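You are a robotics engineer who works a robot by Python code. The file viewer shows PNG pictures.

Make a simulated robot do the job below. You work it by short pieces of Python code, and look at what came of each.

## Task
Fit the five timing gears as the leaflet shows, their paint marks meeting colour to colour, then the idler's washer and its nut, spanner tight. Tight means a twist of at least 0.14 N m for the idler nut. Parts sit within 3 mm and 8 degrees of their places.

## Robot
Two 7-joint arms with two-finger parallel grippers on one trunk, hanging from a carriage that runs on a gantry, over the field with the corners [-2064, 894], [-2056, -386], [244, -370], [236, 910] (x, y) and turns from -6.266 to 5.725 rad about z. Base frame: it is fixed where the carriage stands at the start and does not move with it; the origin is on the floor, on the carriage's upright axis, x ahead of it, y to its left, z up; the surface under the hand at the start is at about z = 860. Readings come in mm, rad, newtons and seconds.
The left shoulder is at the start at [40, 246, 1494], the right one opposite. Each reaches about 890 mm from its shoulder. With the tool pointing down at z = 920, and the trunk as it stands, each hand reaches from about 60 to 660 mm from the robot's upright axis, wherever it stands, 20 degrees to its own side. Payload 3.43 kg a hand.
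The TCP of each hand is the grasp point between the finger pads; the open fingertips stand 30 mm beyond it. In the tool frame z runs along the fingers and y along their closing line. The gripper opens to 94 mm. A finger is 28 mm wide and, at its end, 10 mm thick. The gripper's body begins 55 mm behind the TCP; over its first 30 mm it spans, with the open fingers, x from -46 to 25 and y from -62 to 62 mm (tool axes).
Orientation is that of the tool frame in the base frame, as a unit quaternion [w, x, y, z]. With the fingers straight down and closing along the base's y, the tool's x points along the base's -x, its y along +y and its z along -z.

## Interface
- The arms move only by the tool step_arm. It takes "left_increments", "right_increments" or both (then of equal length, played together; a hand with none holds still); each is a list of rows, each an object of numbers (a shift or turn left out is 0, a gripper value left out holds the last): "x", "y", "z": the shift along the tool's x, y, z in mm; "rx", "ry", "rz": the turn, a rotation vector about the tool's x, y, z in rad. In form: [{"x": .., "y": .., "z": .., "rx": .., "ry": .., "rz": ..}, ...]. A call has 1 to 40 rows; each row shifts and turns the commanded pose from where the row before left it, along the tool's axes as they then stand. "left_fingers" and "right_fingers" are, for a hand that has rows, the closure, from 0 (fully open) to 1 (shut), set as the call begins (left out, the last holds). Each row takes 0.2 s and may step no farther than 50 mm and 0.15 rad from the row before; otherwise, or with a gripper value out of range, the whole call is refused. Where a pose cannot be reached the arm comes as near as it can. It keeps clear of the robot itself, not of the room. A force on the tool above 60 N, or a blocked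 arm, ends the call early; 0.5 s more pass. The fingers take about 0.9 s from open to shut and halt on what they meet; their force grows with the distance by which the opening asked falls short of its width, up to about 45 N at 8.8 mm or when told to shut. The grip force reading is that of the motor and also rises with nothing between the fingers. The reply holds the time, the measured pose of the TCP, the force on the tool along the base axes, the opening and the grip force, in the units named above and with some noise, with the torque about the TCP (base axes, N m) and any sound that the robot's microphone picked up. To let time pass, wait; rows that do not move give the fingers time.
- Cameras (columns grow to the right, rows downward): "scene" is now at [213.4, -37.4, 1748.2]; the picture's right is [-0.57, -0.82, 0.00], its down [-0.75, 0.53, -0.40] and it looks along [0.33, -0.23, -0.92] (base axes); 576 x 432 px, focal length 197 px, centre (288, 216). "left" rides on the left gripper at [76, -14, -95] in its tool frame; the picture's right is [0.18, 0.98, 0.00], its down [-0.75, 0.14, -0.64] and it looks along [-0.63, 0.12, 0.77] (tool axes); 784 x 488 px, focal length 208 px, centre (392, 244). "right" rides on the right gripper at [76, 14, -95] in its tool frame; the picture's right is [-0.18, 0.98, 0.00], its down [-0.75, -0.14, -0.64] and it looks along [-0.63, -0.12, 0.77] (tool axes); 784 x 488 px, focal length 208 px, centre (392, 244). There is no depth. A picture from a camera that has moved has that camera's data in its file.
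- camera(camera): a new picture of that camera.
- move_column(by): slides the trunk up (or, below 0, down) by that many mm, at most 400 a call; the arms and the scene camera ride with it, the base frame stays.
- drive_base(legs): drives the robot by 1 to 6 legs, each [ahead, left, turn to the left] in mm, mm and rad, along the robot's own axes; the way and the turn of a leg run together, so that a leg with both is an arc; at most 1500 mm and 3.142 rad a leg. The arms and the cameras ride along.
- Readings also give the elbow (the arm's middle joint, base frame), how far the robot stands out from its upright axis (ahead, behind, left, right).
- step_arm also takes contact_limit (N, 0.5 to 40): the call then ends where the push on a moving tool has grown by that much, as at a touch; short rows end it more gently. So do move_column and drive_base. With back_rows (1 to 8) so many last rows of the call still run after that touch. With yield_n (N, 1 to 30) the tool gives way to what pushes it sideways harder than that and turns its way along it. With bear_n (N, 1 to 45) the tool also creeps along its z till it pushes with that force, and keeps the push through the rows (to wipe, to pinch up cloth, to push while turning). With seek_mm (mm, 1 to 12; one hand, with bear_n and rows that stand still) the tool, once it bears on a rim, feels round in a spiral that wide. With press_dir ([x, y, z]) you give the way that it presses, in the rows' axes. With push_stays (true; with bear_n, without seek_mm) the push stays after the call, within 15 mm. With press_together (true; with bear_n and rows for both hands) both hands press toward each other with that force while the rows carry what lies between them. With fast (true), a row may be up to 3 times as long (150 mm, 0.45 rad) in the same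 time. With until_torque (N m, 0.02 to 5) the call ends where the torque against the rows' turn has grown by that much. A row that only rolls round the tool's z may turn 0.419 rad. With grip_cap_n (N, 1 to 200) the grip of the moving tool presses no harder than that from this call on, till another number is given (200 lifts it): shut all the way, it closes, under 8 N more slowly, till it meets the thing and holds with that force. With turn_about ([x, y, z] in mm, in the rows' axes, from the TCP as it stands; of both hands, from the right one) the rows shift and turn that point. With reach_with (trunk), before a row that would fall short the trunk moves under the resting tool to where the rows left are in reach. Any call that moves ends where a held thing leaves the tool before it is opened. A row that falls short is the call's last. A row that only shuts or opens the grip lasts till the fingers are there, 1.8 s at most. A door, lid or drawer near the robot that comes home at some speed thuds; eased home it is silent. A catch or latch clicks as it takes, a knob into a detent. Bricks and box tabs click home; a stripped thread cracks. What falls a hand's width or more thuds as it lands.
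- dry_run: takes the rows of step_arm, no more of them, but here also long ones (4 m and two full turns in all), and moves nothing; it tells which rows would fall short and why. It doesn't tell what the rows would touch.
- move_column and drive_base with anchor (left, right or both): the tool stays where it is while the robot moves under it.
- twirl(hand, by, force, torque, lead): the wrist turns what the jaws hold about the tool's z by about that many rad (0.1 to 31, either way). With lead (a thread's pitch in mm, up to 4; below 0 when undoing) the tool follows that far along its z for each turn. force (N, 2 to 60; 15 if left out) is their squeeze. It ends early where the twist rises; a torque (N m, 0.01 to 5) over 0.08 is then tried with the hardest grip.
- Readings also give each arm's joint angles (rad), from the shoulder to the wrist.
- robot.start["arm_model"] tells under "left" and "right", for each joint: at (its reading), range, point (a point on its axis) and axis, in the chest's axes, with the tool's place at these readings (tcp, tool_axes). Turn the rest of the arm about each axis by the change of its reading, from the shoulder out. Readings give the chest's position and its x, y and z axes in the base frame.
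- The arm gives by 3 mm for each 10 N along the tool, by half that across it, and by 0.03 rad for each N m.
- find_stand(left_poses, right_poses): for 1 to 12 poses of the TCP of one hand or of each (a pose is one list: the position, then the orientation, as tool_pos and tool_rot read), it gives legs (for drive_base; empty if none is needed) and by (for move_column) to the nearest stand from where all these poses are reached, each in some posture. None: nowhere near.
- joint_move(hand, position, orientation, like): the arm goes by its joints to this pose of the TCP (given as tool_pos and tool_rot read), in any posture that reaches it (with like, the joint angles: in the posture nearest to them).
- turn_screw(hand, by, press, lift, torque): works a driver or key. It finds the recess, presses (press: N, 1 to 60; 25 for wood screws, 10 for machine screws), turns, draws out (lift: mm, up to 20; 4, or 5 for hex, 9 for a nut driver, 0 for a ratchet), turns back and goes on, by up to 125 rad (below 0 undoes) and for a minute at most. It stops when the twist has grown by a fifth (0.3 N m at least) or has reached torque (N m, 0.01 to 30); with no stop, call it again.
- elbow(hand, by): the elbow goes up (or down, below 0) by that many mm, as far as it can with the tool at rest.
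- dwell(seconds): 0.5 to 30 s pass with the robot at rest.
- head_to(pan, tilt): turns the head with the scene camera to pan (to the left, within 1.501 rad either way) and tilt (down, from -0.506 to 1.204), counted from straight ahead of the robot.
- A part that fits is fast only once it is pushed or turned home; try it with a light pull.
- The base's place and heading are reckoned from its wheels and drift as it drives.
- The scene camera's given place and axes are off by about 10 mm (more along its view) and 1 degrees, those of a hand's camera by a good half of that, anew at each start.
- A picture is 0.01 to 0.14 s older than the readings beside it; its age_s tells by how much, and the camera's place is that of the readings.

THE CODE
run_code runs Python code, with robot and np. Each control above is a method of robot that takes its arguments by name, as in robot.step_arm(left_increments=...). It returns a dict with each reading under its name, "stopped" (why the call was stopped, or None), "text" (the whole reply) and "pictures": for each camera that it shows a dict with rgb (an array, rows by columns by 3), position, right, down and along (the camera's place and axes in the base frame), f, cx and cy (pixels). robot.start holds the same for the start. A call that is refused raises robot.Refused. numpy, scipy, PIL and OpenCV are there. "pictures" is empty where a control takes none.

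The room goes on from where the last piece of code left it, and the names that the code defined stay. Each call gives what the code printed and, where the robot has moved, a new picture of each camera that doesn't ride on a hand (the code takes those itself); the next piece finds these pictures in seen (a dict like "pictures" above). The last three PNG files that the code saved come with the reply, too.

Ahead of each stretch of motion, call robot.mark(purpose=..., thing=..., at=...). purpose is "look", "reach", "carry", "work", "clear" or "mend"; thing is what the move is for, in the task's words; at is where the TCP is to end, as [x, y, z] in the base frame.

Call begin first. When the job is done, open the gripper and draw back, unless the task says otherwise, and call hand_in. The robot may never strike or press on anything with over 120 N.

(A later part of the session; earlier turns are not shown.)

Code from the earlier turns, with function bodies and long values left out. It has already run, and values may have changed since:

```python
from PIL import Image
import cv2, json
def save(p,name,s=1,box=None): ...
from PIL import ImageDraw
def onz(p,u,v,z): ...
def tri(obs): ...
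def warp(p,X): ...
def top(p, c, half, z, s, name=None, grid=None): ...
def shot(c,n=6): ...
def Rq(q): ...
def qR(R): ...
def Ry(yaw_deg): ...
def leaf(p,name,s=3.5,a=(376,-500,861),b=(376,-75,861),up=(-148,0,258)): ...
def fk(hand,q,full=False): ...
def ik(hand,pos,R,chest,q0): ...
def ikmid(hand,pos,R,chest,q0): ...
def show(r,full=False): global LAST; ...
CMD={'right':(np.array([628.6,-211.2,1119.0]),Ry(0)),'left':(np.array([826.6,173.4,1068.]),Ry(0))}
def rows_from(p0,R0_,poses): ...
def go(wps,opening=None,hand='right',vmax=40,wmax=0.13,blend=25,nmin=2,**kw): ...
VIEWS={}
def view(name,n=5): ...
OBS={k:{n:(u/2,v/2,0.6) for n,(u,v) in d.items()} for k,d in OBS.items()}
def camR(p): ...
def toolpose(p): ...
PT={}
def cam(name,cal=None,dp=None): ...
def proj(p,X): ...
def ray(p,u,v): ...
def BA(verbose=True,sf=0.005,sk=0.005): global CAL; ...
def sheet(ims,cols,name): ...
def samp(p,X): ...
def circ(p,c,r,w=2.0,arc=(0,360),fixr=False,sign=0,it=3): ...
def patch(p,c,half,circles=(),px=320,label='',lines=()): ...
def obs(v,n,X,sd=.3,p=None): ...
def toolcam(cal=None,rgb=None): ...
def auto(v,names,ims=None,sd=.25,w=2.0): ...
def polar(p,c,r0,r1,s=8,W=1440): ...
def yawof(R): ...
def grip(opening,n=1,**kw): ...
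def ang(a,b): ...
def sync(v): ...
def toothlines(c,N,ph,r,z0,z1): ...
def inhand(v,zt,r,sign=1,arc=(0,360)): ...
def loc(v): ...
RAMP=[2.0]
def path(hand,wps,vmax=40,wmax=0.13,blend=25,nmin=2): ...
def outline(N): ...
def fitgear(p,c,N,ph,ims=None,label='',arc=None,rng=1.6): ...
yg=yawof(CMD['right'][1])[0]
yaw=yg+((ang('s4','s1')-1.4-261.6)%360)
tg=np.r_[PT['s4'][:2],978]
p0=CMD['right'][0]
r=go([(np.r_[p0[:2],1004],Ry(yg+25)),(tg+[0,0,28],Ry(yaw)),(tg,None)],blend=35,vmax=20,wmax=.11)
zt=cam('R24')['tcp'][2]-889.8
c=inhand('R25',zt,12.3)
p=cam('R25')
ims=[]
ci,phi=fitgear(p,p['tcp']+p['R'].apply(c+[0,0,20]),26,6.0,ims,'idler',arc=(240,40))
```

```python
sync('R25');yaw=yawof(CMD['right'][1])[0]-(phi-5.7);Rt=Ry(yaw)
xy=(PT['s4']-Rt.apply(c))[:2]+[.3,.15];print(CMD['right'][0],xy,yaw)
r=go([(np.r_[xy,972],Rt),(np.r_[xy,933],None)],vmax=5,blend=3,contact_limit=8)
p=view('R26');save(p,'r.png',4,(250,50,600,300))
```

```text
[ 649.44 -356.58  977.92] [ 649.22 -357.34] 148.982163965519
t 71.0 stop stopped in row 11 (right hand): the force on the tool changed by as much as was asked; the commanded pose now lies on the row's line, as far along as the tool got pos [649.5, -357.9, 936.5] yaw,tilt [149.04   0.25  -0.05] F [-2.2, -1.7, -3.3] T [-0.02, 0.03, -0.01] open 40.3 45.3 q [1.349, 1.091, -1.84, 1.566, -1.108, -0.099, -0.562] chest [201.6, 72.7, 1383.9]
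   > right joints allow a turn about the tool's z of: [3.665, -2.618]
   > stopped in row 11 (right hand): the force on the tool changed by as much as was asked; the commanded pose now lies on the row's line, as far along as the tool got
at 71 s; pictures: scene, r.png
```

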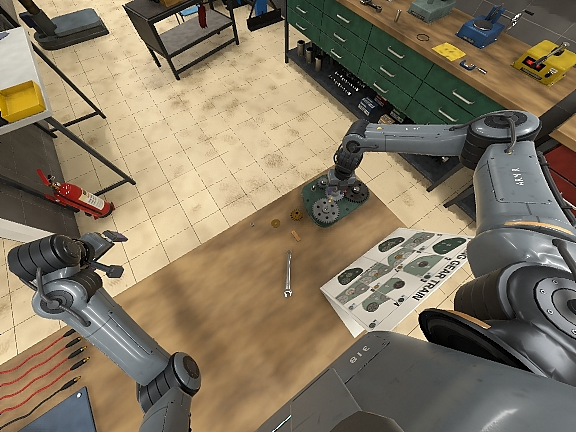

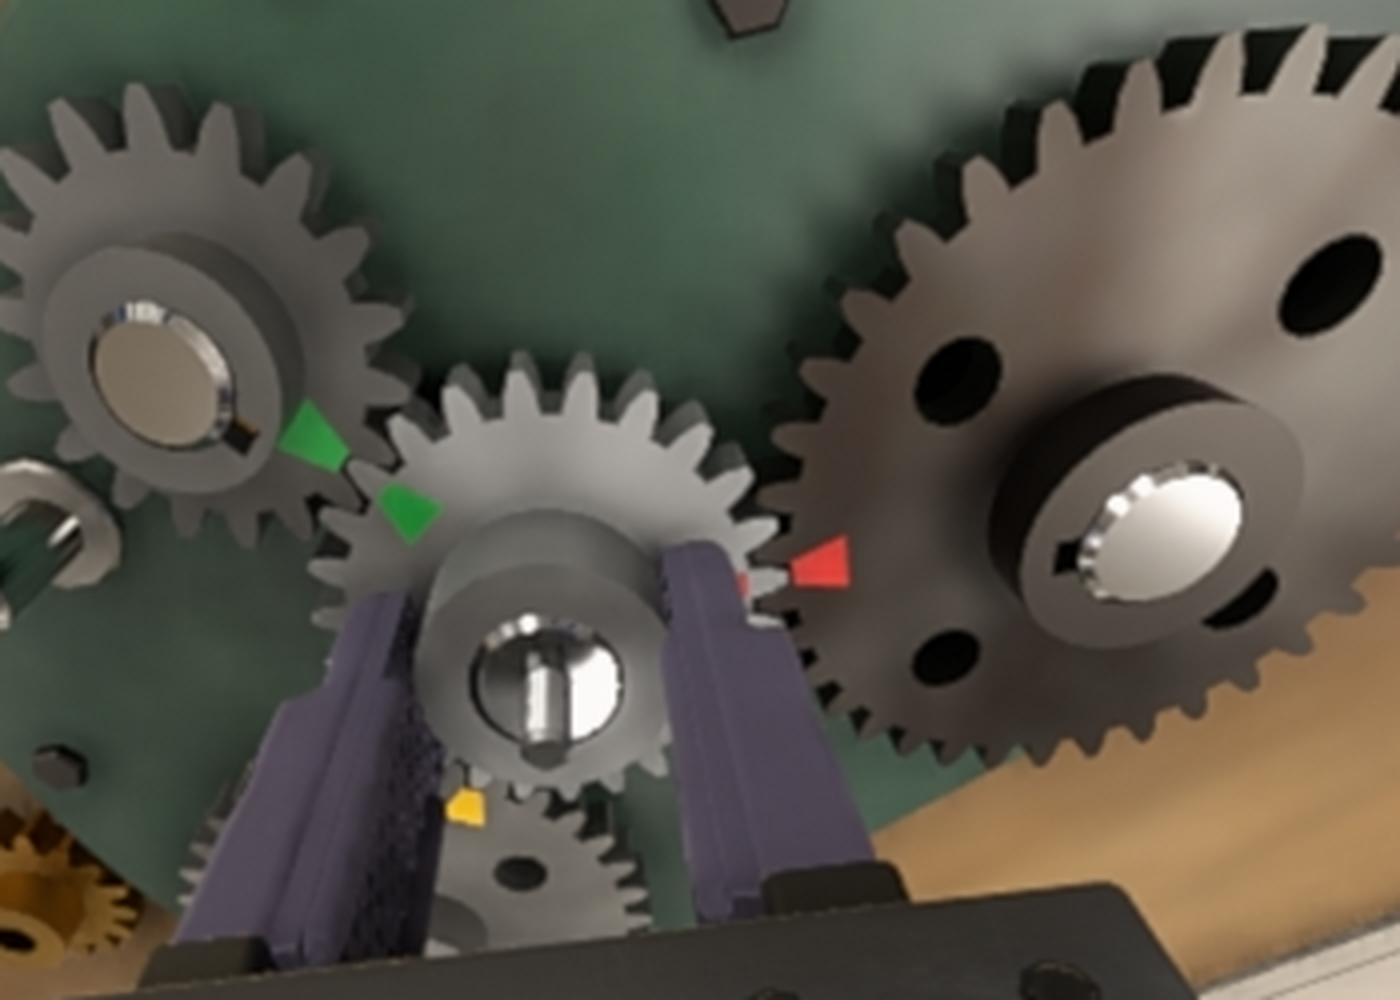

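```python
robot.mark(purpose='clear',thing='idler gear',at=[649,-357,990])
r=grip(52);p=view('R27')
p0=CMD['right'][0];tg=np.r_[PT['g5'][:2],925]
robot.mark(purpose='reach',thing='brass timing gear',at=[tg[0],tg[1],904.3])
r=go([(np.r_[p0[:2],996],Ry(143)),(np.r_[tg[:2],975],Ry(110)),(tg,None)],blend=30,vmax=35)
p=view('R28');save(p,'r.png',2)
ims=[];auto('R28',['g5'],ims);loc('R28')
cD,phD=fitgear(cam('R28'),np.r_[PT['g5'][:2],869.9],16,260.8,ims,'brass')
cA,phA=fitgear(cam('R27'),np.r_[PT['s1'][:2],899.7],18,198,ims,'crank')
sheet(ims,3,'a.png')
```

```text
t 72.0 stop None pos [651.0, -356.9, 937.8] yaw,tilt [149.04   0.14  -0.08] F [0.4, -0.6, 0.1] T [-0.01, 0.01, 0.04] open 52.2 0.1 q [1.349, 1.091, -1.84, 1.566, -1.108, -0.099, -0.562] chest [202.1, 72.6, 1383.9]
   > left_mean force: [-0.22, 0.1, -0.15]
   > right_mean force: [-1.41, -0.53, -0.48]
   > right joints allow a turn about the tool's z of: [3.665, -2.618]
t 74.4 stop None pos [667.2, -172.0, 923.7] yaw,tilt [109.79  -0.04   0.25] F [0.0, 0.7, -0.5] T [0.03, -0.02, 0.0] open 52.2 0.0 q [1.26, 0.738, -1.728, 1.609, -1.206, -0.239, 0.497] chest [202.1, 70.7, 1382.7]
   > right joints allow a turn about the tool's z of: [2.618, -3.84]
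R28 dp [-0.27 -0.23 -0.1 ] [-0.  0. -0.] res [0.03] tcp [ 666.41 -172.18  924.13] [109.81  -0.08   0.21]
brass [ 666.13 -173.53  869.9 ] 260.81 0.49
crank [ 714.88 -348.46  899.7 ] 197.81 0.732
at 74 s; pictures: scene, r.png, a.png
```

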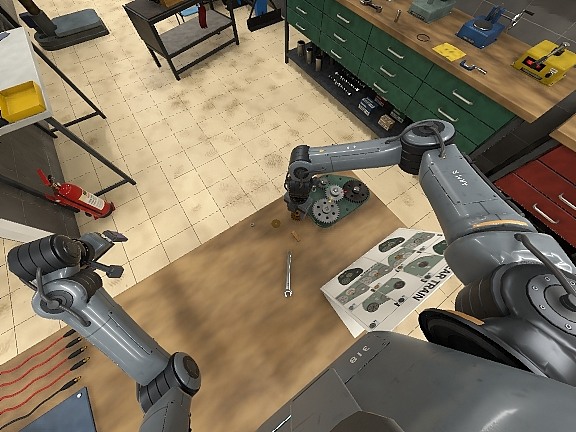

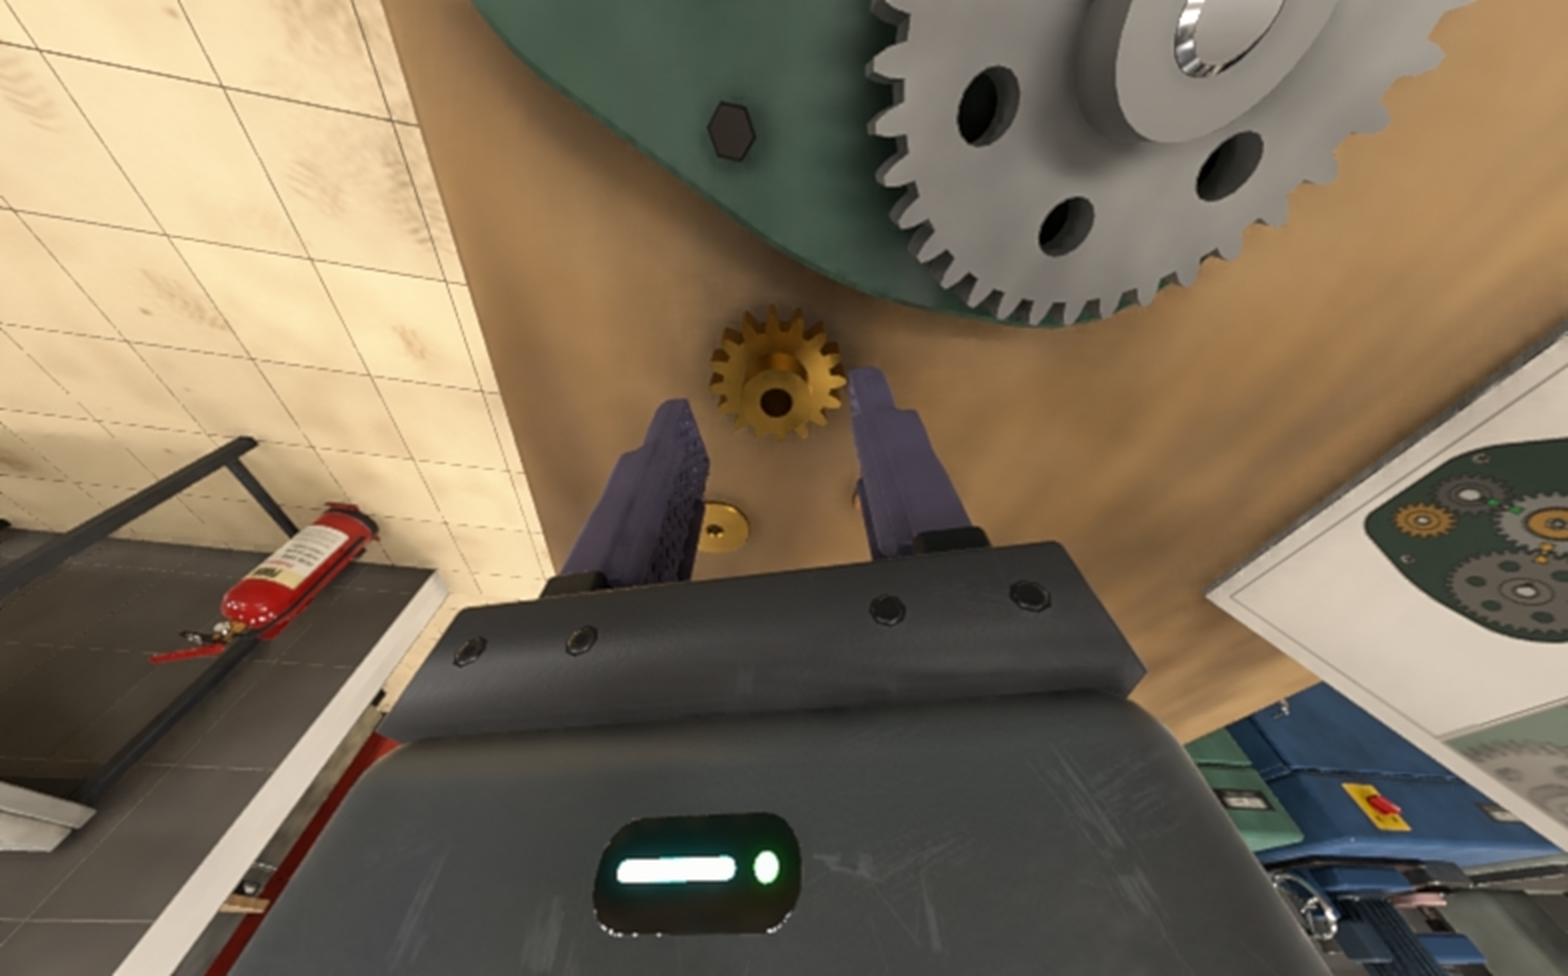

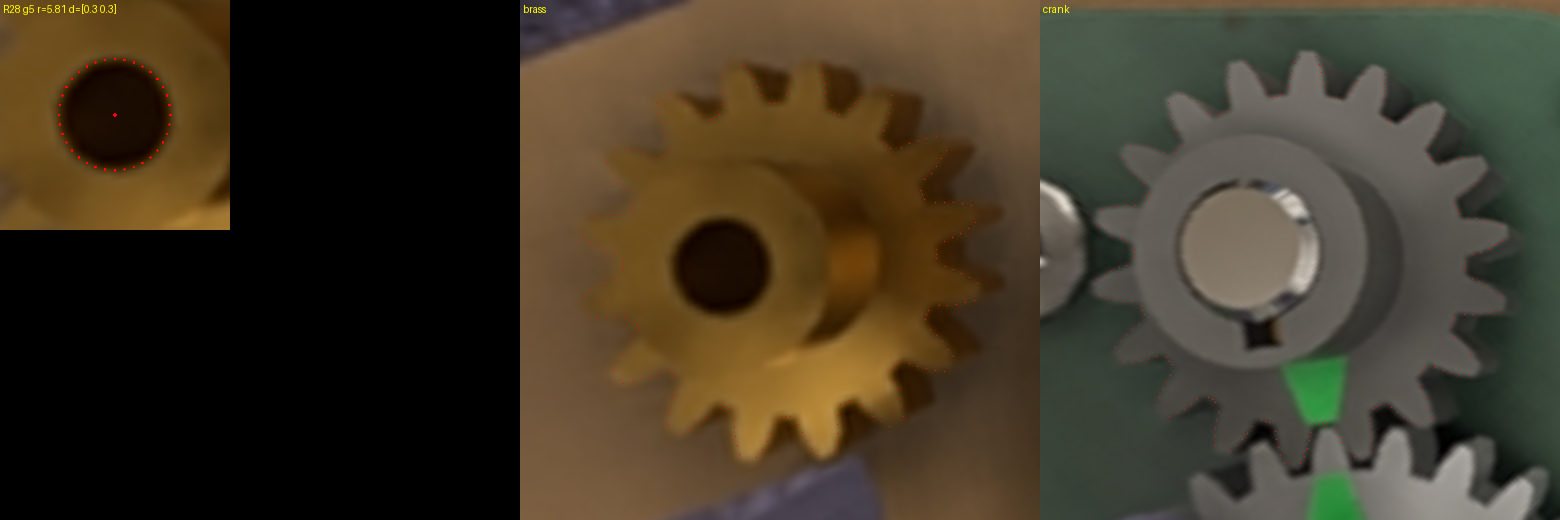

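```python
sync('R28');yg=yawof(CMD['right'][1])[0]
r=go([(np.r_[PT['g5'][:2],904.3],Ry(yg))],vmax=15,opening=42)
assert not r['stopped']
r=grip(0,n=3);p=view('R29')
assert 22<r['right_opening']<28 and abs(r['right_mean force'][2])<1.5
yaw=yg+(266.5-260.8)
tg=np.r_[PT['s5'][:2],971]
robot.mark(purpose='carry',thing='brass timing gear',at=[tg[0],tg[1],934])
p0=CMD['right'][0];RAMP[0]=3
r=go([(np.r_[p0[:2],982],Ry(yg+2)),(tg+[0,0,11],Ry(yaw)),(tg,None)],blend=35,vmax=25)
p=view('R30');save(p,'r.png',2)
zt=cam('R29')['tcp'][2]-883.8
c=inhand('R29',zt,5.8);c=inhand('R30',zt,5.8);p=cam('R30')
top(p,(670,-310),(100,130),887.3,6,'a.png',10)
```

```text
t 75.2 stop None pos [665.5, -173.3, 903.9] yaw,tilt [109.95   0.2   -0.28] F [0.2, -0.5, 0.4] T [0.01, 0.01, -0.04] open 42.2 0.1 q [1.229, 0.719, -1.74, 1.564, -1.176, -0.25, 0.469] chest [202.0, 70.7, 1382.7]
   > right joints allow a turn about the tool's z of: [2.618, -3.665]
t 77.0 stop None pos [665.5, -173.2, 904.0] yaw,tilt [109.95   0.2   -0.28] F [-0.9, -0.1, 3.2] T [0.02, -0.12, 0.0] open 24.7 45.4 q [1.229, 0.721, -1.74, 1.566, -1.173, -0.253, 0.469] chest [202.0, 70.7, 1382.7]
   > left_mean force: [0.01, -0.01, -0.17]
   > right_mean force: [-0.24, 0.31, 0.37]
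   > right joints allow a turn about the tool's z of: [2.618, -3.665]
t 79.6 stop None pos [717.1, -296.3, 972.0] yaw,tilt [115.48   0.12  -0.19] F [-0.9, -0.7, -2.8] T [-0.03, 0.01, 0.03] open 24.7 45.2 q [1.431, 0.876, -1.817, 1.426, -1.211, -0.04, 0.11] chest [201.9, 70.8, 1382.2]
   > right joints allow a turn about the tool's z of: [2.967, -3.316]
in hand [-0.4  -0.17 21.39] 5.86
in hand [-0.44 -0.17 21.39] 5.91
at 80 s; pictures: scene, r.png, a.png
```

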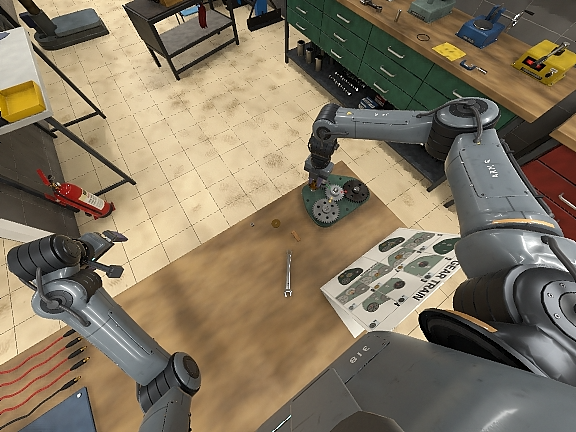

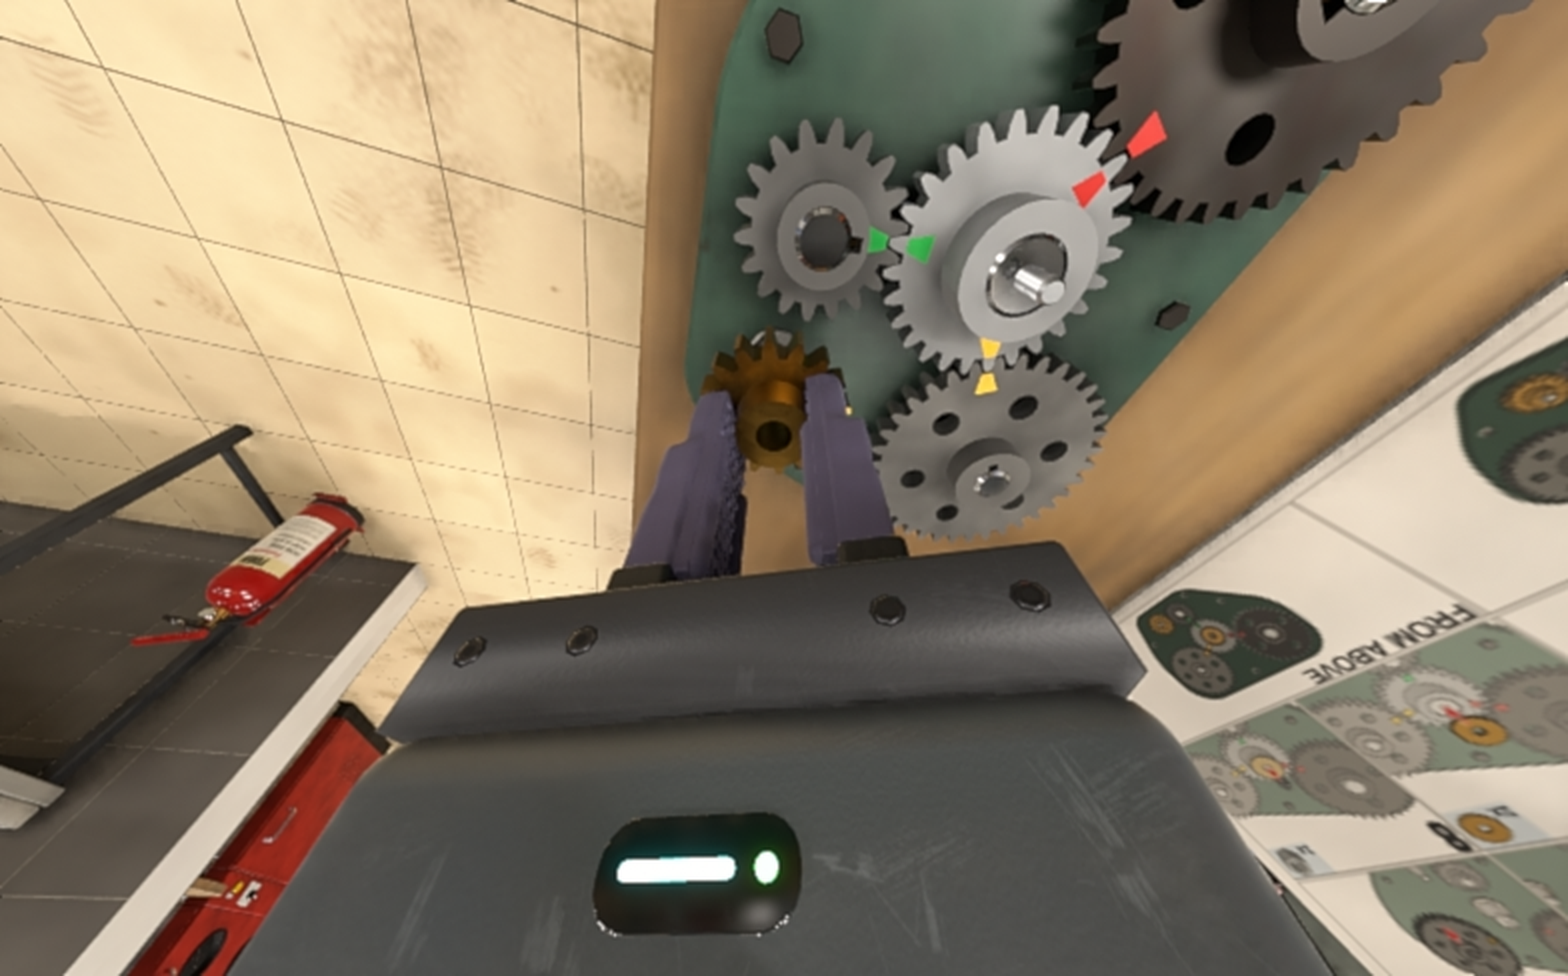

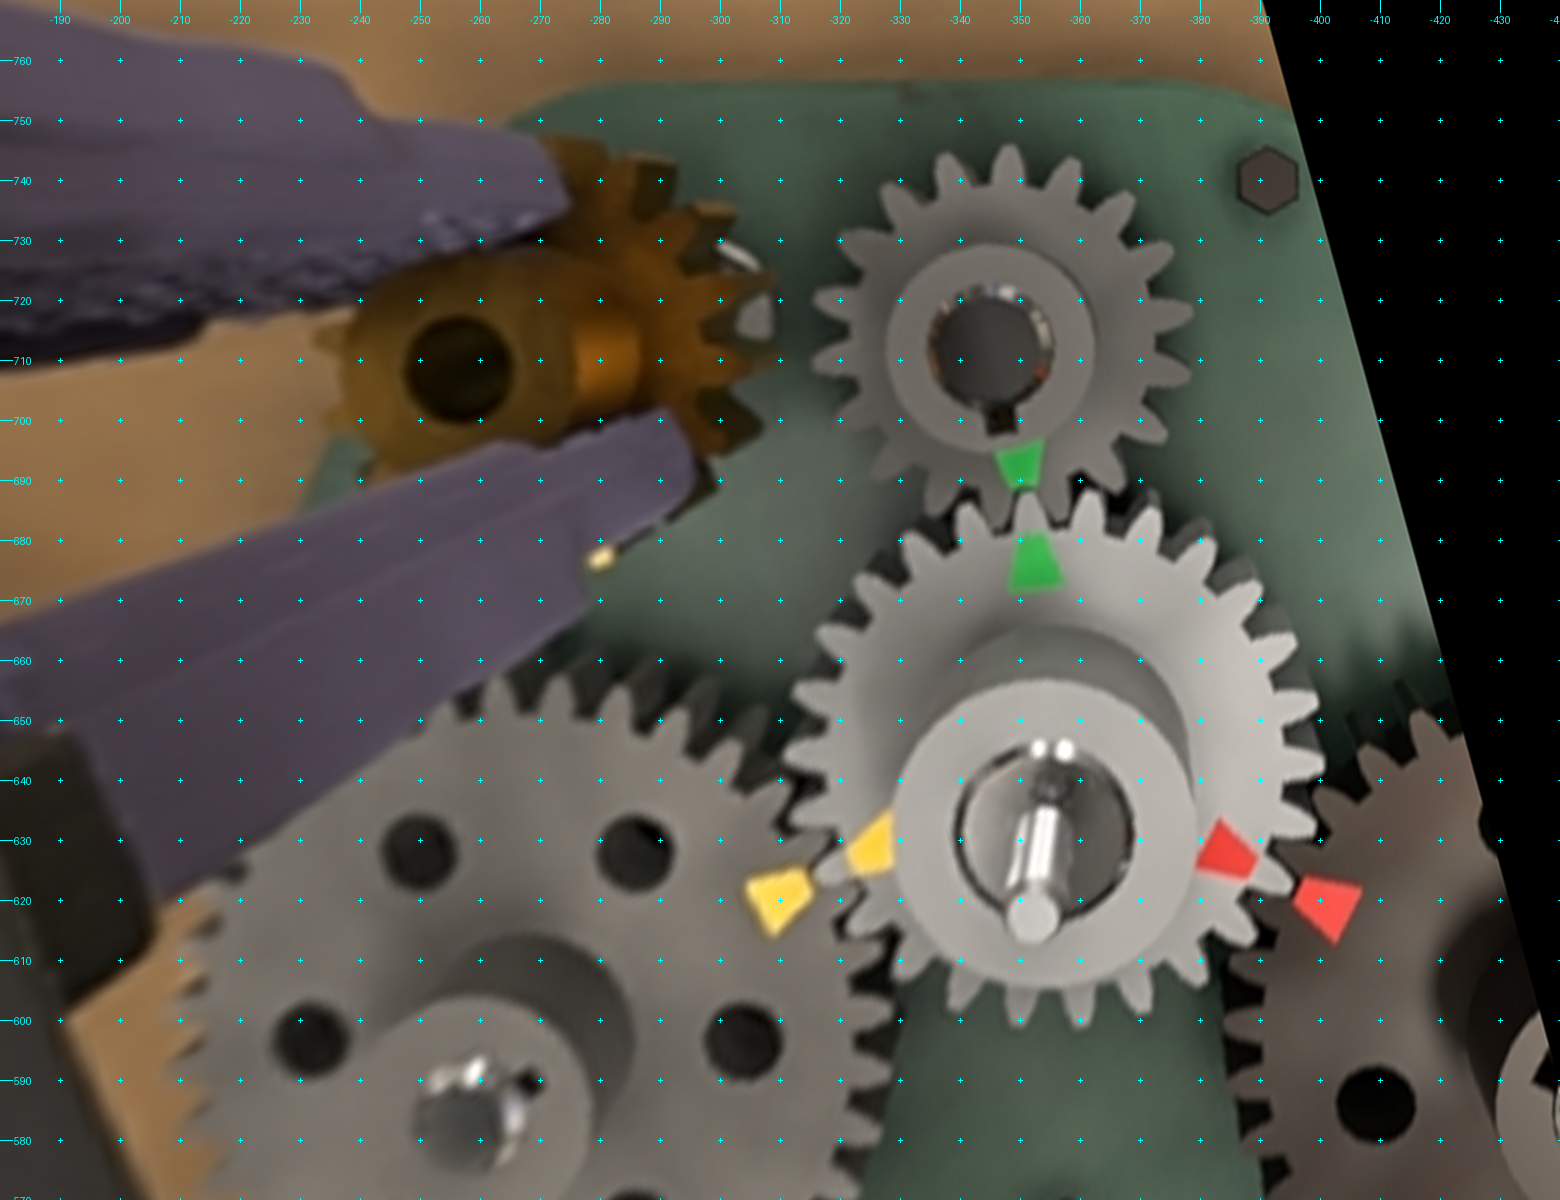

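```python
for n,(a,b) in dict(b4=(1268,181),s1=(989,351),s4=(1033,918),s3=(458,1126)).items(): obs('R30',n,[770-b/6,-180-a/6,887.3],.3)
OBS['R30']['b1']=(1174.5/2,317.5/2,.5)
loc('R30');p=cam('R30')
cD,phD=fitgear(p,p['tcp']+p['R'].apply(c+[0,0,14]),16,266.5,None,'brass',arc=(225,5),rng=.4)
sync('R30');yaw=yawof(CMD['right'][1])[0]-np.clip(phD-266.5,-1.5,1.5)*.5;Rt=Ry(yaw)
xy=(PT['s5']-Rt.apply(c))[:2];print(CMD['right'][0],xy,yaw)
r=go([(np.r_[xy,965],Rt),(np.r_[xy,931],None)],vmax=5,blend=3,contact_limit=8)
p=view('R31');save(p,'r.png',4,(250,50,600,300))
```

```text
R30 dp [-0.85 -0.34 -0.14] [0.01 0.01 0.08] res [0.09 0.55 0.13 1.03 0.15] tcp [ 716.56 -296.97  971.64] [115.47  -0.03  -0.25]
brass [ 716.2  -296.8   936.25] 266.92 0.375
[ 716.56 -296.97  971.64] [ 717.16 -298.03] 115.26118720555534
t 82.2 stop stopped in row 10 (right hand): the force on the tool changed by as much as was asked; the commanded pose now lies on the row's line, as far along as the tool got pos [717.4, -297.8, 934.9] yaw,tilt [115.48   0.12  -0.19] F [-0.9, -0.4, -1.6] T [-0.03, 0.0, 0.01] open 24.7 45.3 q [1.363, 0.841, -1.827, 1.353, -1.143, -0.051, 0.077] chest [202.6, 71.6, 1382.9]
   > right joints allow a turn about the tool's z of: [3.142, -3.316]
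   > stopped in row 10 (right hand): the force on the tool changed by as much as was asked; the commanded pose now lies on the row's line, as far along as the tool got
at 82 s; pictures: scene, r.png
```

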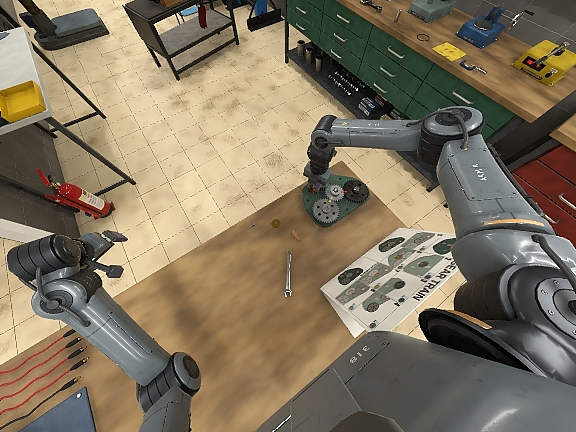

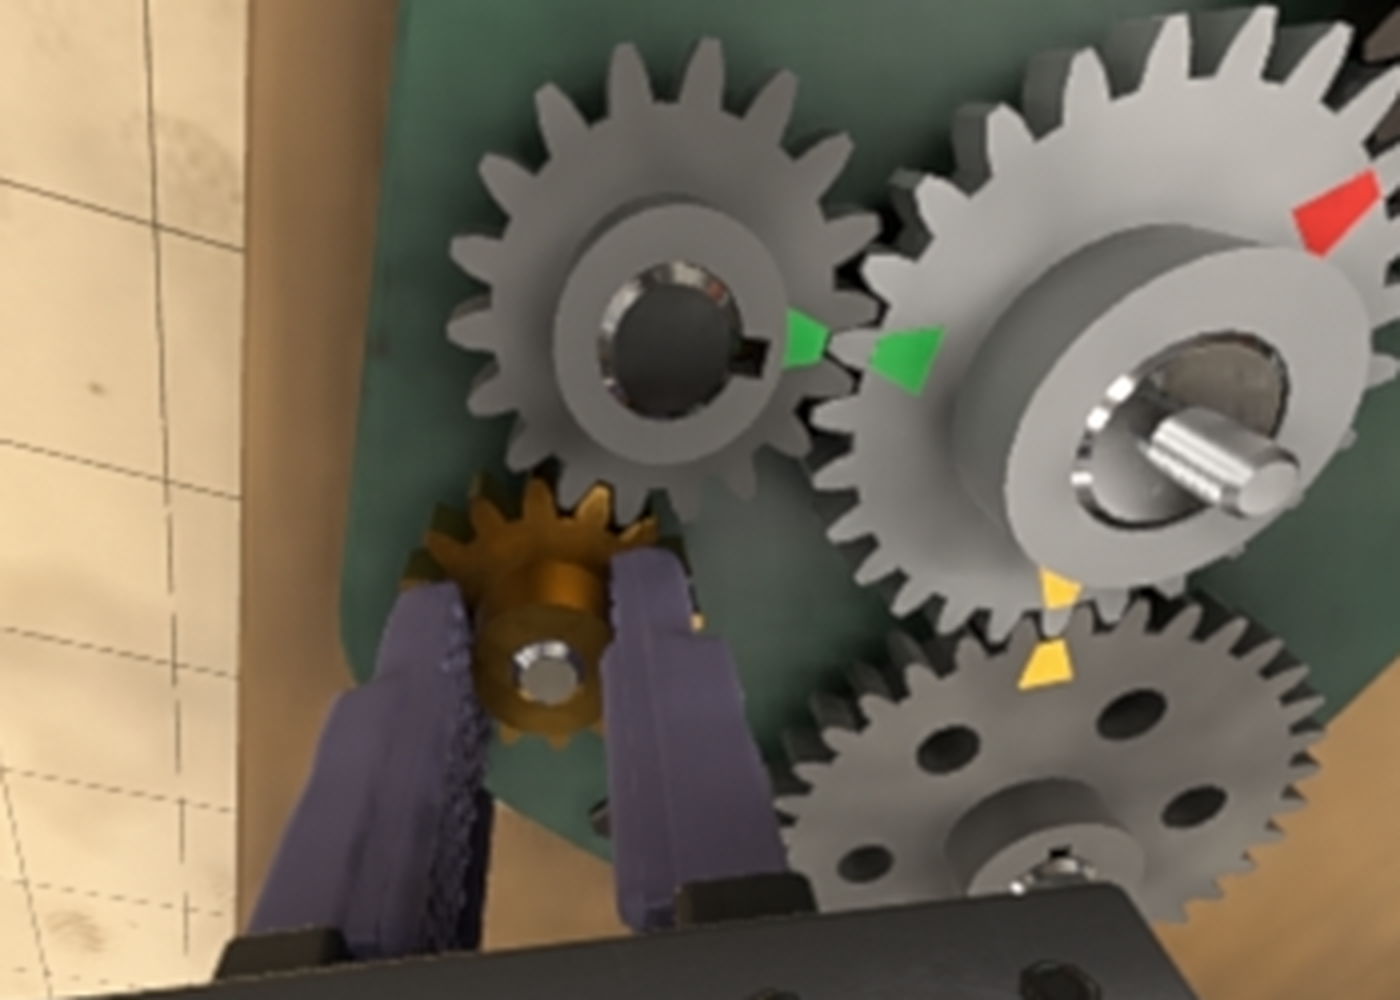

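```python
robot.mark(purpose='clear',thing='brass timing gear',at=[717,-298,975])
r=grip(38);p=view('R32')
p0=CMD['right'][0];tg=np.r_[PT['w'][:2],905]
robot.mark(purpose='reach',thing="idler's washer",at=[tg[0],tg[1],891])
r=go([(np.r_[p0[:2],985],None),(np.r_[tg[:2],960],Ry(115)),(tg,None)],blend=30,vmax=35,opening=52)
p=view('R33');save(p,'r.png',2)
ims=[];auto('R33',['w','g5'][:1],ims);p=cam('R33')
ch,rh=circ(p,PT['w'],4.6,w=1.5);print(ch,rh,PT['w'],p['tcp'])
patch(p,PT['w'],25,[(PT['w'],18.5),(ch,rh)],px=700).save('a.png')
```

```text
t 83.0 stop None pos [717.4, -297.6, 934.9] yaw,tilt [115.48   0.12  -0.19] F [0.6, 0.2, 0.7] T [0.01, 0.0, 0.02] open 37.4 0.1 q [1.361, 0.841, -1.827, 1.354, -1.143, -0.051, 0.077] chest [202.6, 71.6, 1383.0]
   > left_mean force: [0.2, 0.26, 0.03]
   > right_mean force: [-0.06, -0.26, -0.73]
   > right joints allow a turn about the tool's z of: [3.142, -3.316]
t 85.7 stop None pos [685.1, -79.4, 904.7] yaw,tilt [114.91  -0.28   0.23] F [0.1, 0.5, 0.7] T [0.0, 0.0, -0.03] open 51.6 0.1 q [1.264, 0.475, -1.777, 1.447, -1.187, -0.229, 0.522] chest [202.6, 71.6, 1382.8]
   > right joints allow a turn about the tool's z of: [2.618, -3.84]
[685.76 -79.58 861.59] 4.379223909197301 [685.17 -79.72 861.59] [685.36 -79.67 905.91]
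at 86 s; pictures: scene, r.png, a.png
```

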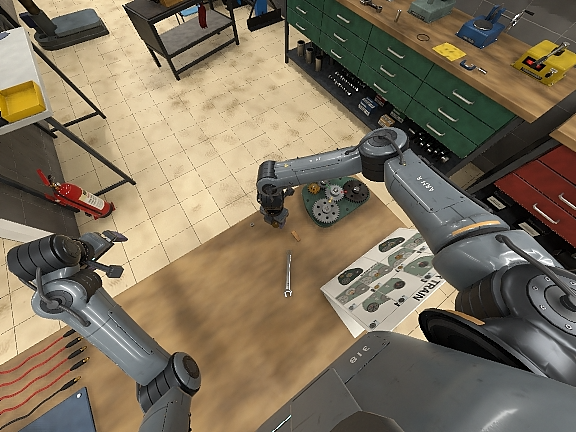

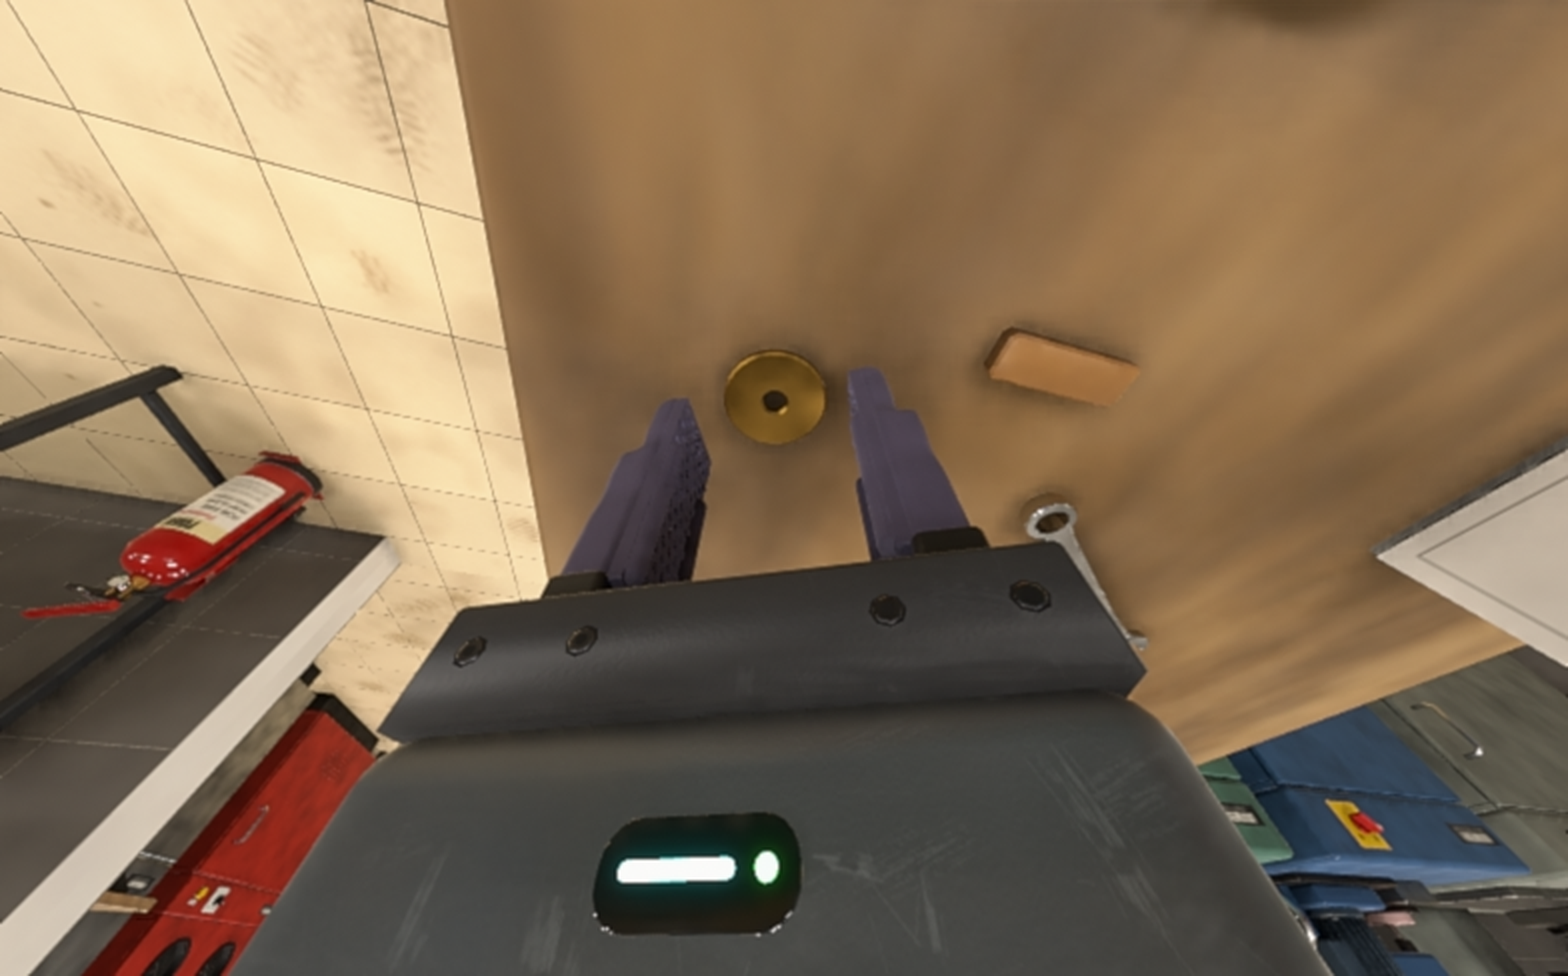

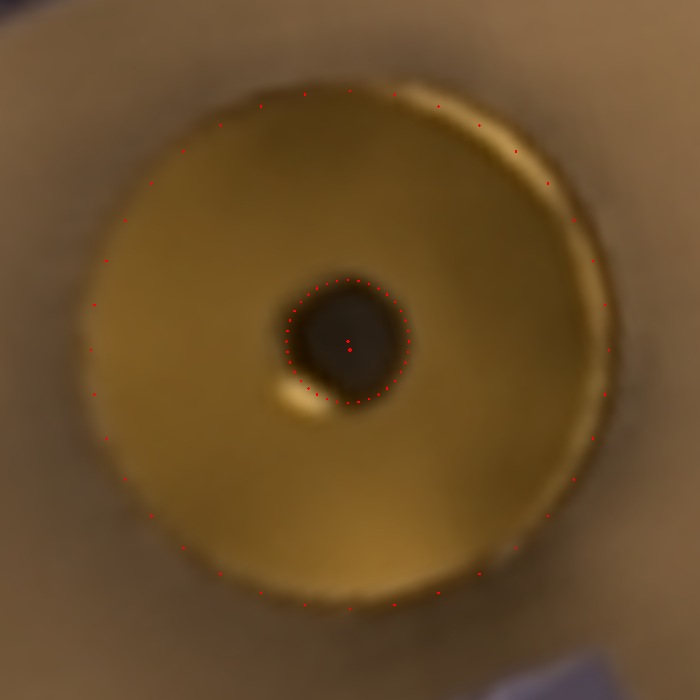

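```python
p0=CMD['right'][0]
r=go([(p0+[0,0,-12],None),(p0+[0,0,-18],None)],vmax=3,contact_limit=3)
p=view('R34')
r=grip(0,n=3,grip_cap_n=20);p=view('R35')
sheet([Image.fromarray((255*(VIEWS[v]['rgb']/255.)**.7).astype(np.uint8)).crop((320,150,460,290)).resize((770,770),Image.LANCZOS) for v in ('R34','R35')],2,'a.png')
```

```text
t 87.8 stop stopped in row 8 (right hand): the force on the tool changed by as much as was asked; the commanded pose now lies on the row's line, as far along as the tool got pos [685.1, -80.0, 890.2] yaw,tilt [114.91  -0.28   0.23] F [-0.6, -0.2, 1.1] T [0.0, -0.01, -0.04] open 51.6 0.1 q [1.253, 0.457, -1.81, 1.41, -1.145, -0.223, 0.506] chest [202.6, 71.6, 1383.2]
   > right joints allow a turn about the tool's z of: [2.618, -3.84]
   > stopped in row 8 (right hand): the force on the tool changed by as much as was asked; the commanded pose now lies on the row's line, as far along as the tool got
t 89.5 stop None pos [685.1, -80.0, 890.2] yaw,tilt [114.91  -0.12   0.19] F [-0.5, -0.5, -0.3] T [-0.01, 0.0, 0.03] open 36.4 17.4 q [1.253, 0.456, -1.81, 1.41, -1.145, -0.223, 0.506] chest [202.6, 71.6, 1383.2]
   > left_mean force: [-0.17, 0.06, -0.25]
   > right_mean force: [0.02, 0.02, 0.04]
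   > right joints allow a turn about the tool's z of: [2.618, -3.84]
at 90 s; pictures: scene, a.png
```

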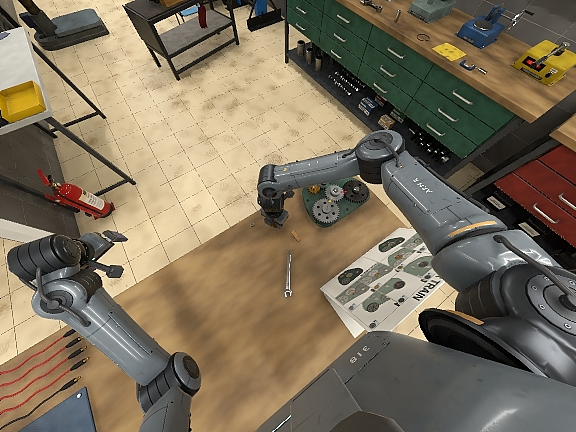

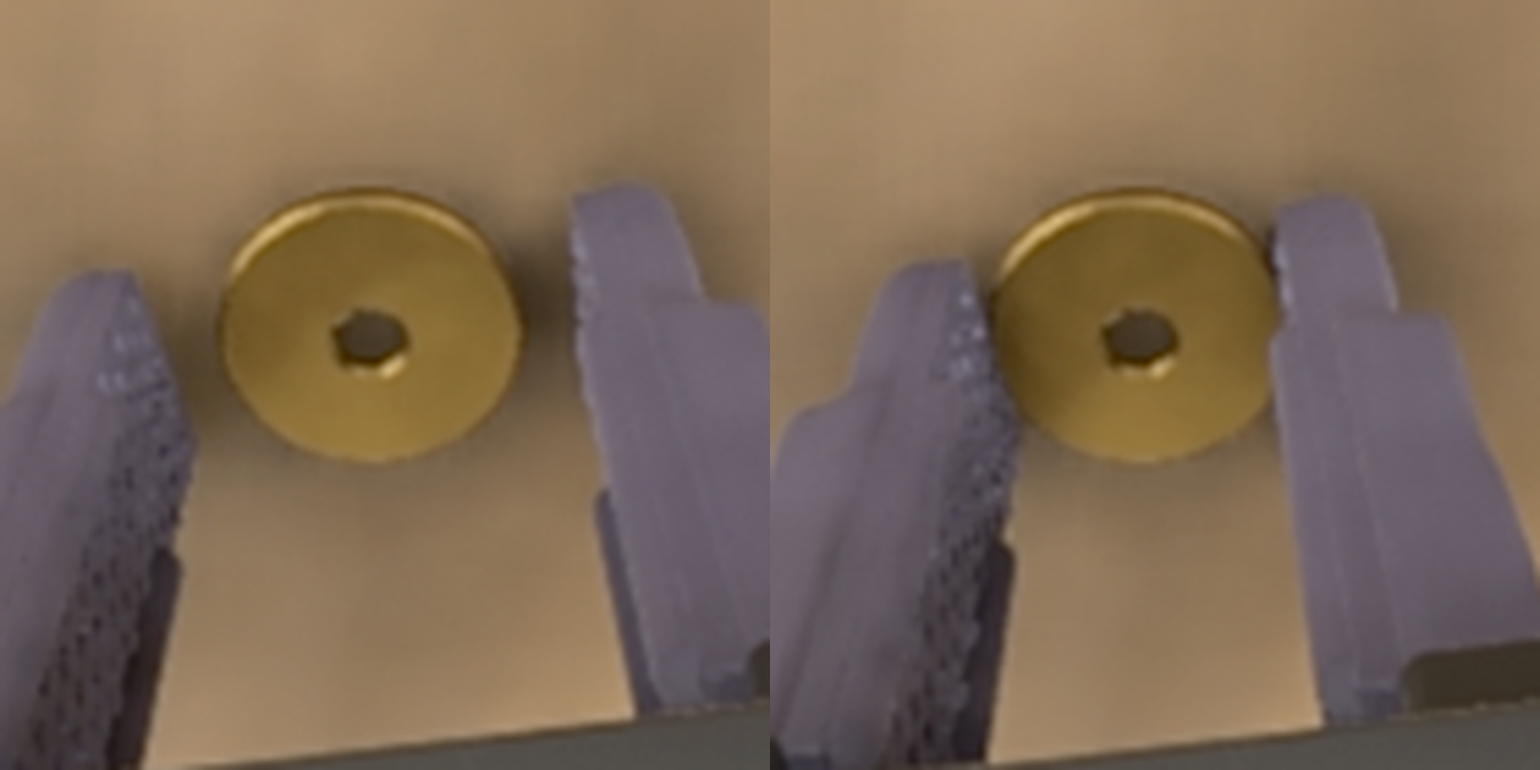

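```python
tg=np.r_[PT['s4'][:2],977]
robot.mark(purpose='carry',thing="idler's washer",at=[tg[0],tg[1],952])
p0=CMD['right'][0];RAMP[0]=4
r=go([(np.r_[p0[:2],965],Ry(115)),(np.r_[665,-240,993],None),(tg+[0,0,16],None),(tg,None)],blend=35,vmax=32)
p=view('R36');save(p,'r.png',4,(250,50,600,300))
zt=28.9
for v in ('R35','R36'): inhand(v,zt,18.5,sign=0);inhand(v,zt,4.6,sign=1)
top(cam('R36'),(650,-350),(125,160),887.3,5,'a.png',10)
```

```text
t 92.8 stop None pos [650.2, -357.5, 977.0] yaw,tilt [114.91  -0.03  -0.16] F [0.5, 0.4, -0.3] T [-0.01, 0.01, -0.02] open 36.4 17.0 q [1.473, 1.127, -1.883, 1.641, -1.175, -0.07, 0.072] chest [202.6, 71.5, 1383.3]
   > right joints allow a turn about the tool's z of: [2.967, -3.142]
in hand [ 0.03 -0.28 28.9 ] 18.79
in hand [ 0.09 -0.01 28.9 ] 4.3
in hand [-0.03 -0.2  28.9 ] 18.85
in hand [ 0.06 -1.03 28.9 ] 4.67
at 93 s; pictures: scene, r.png, a.png
```

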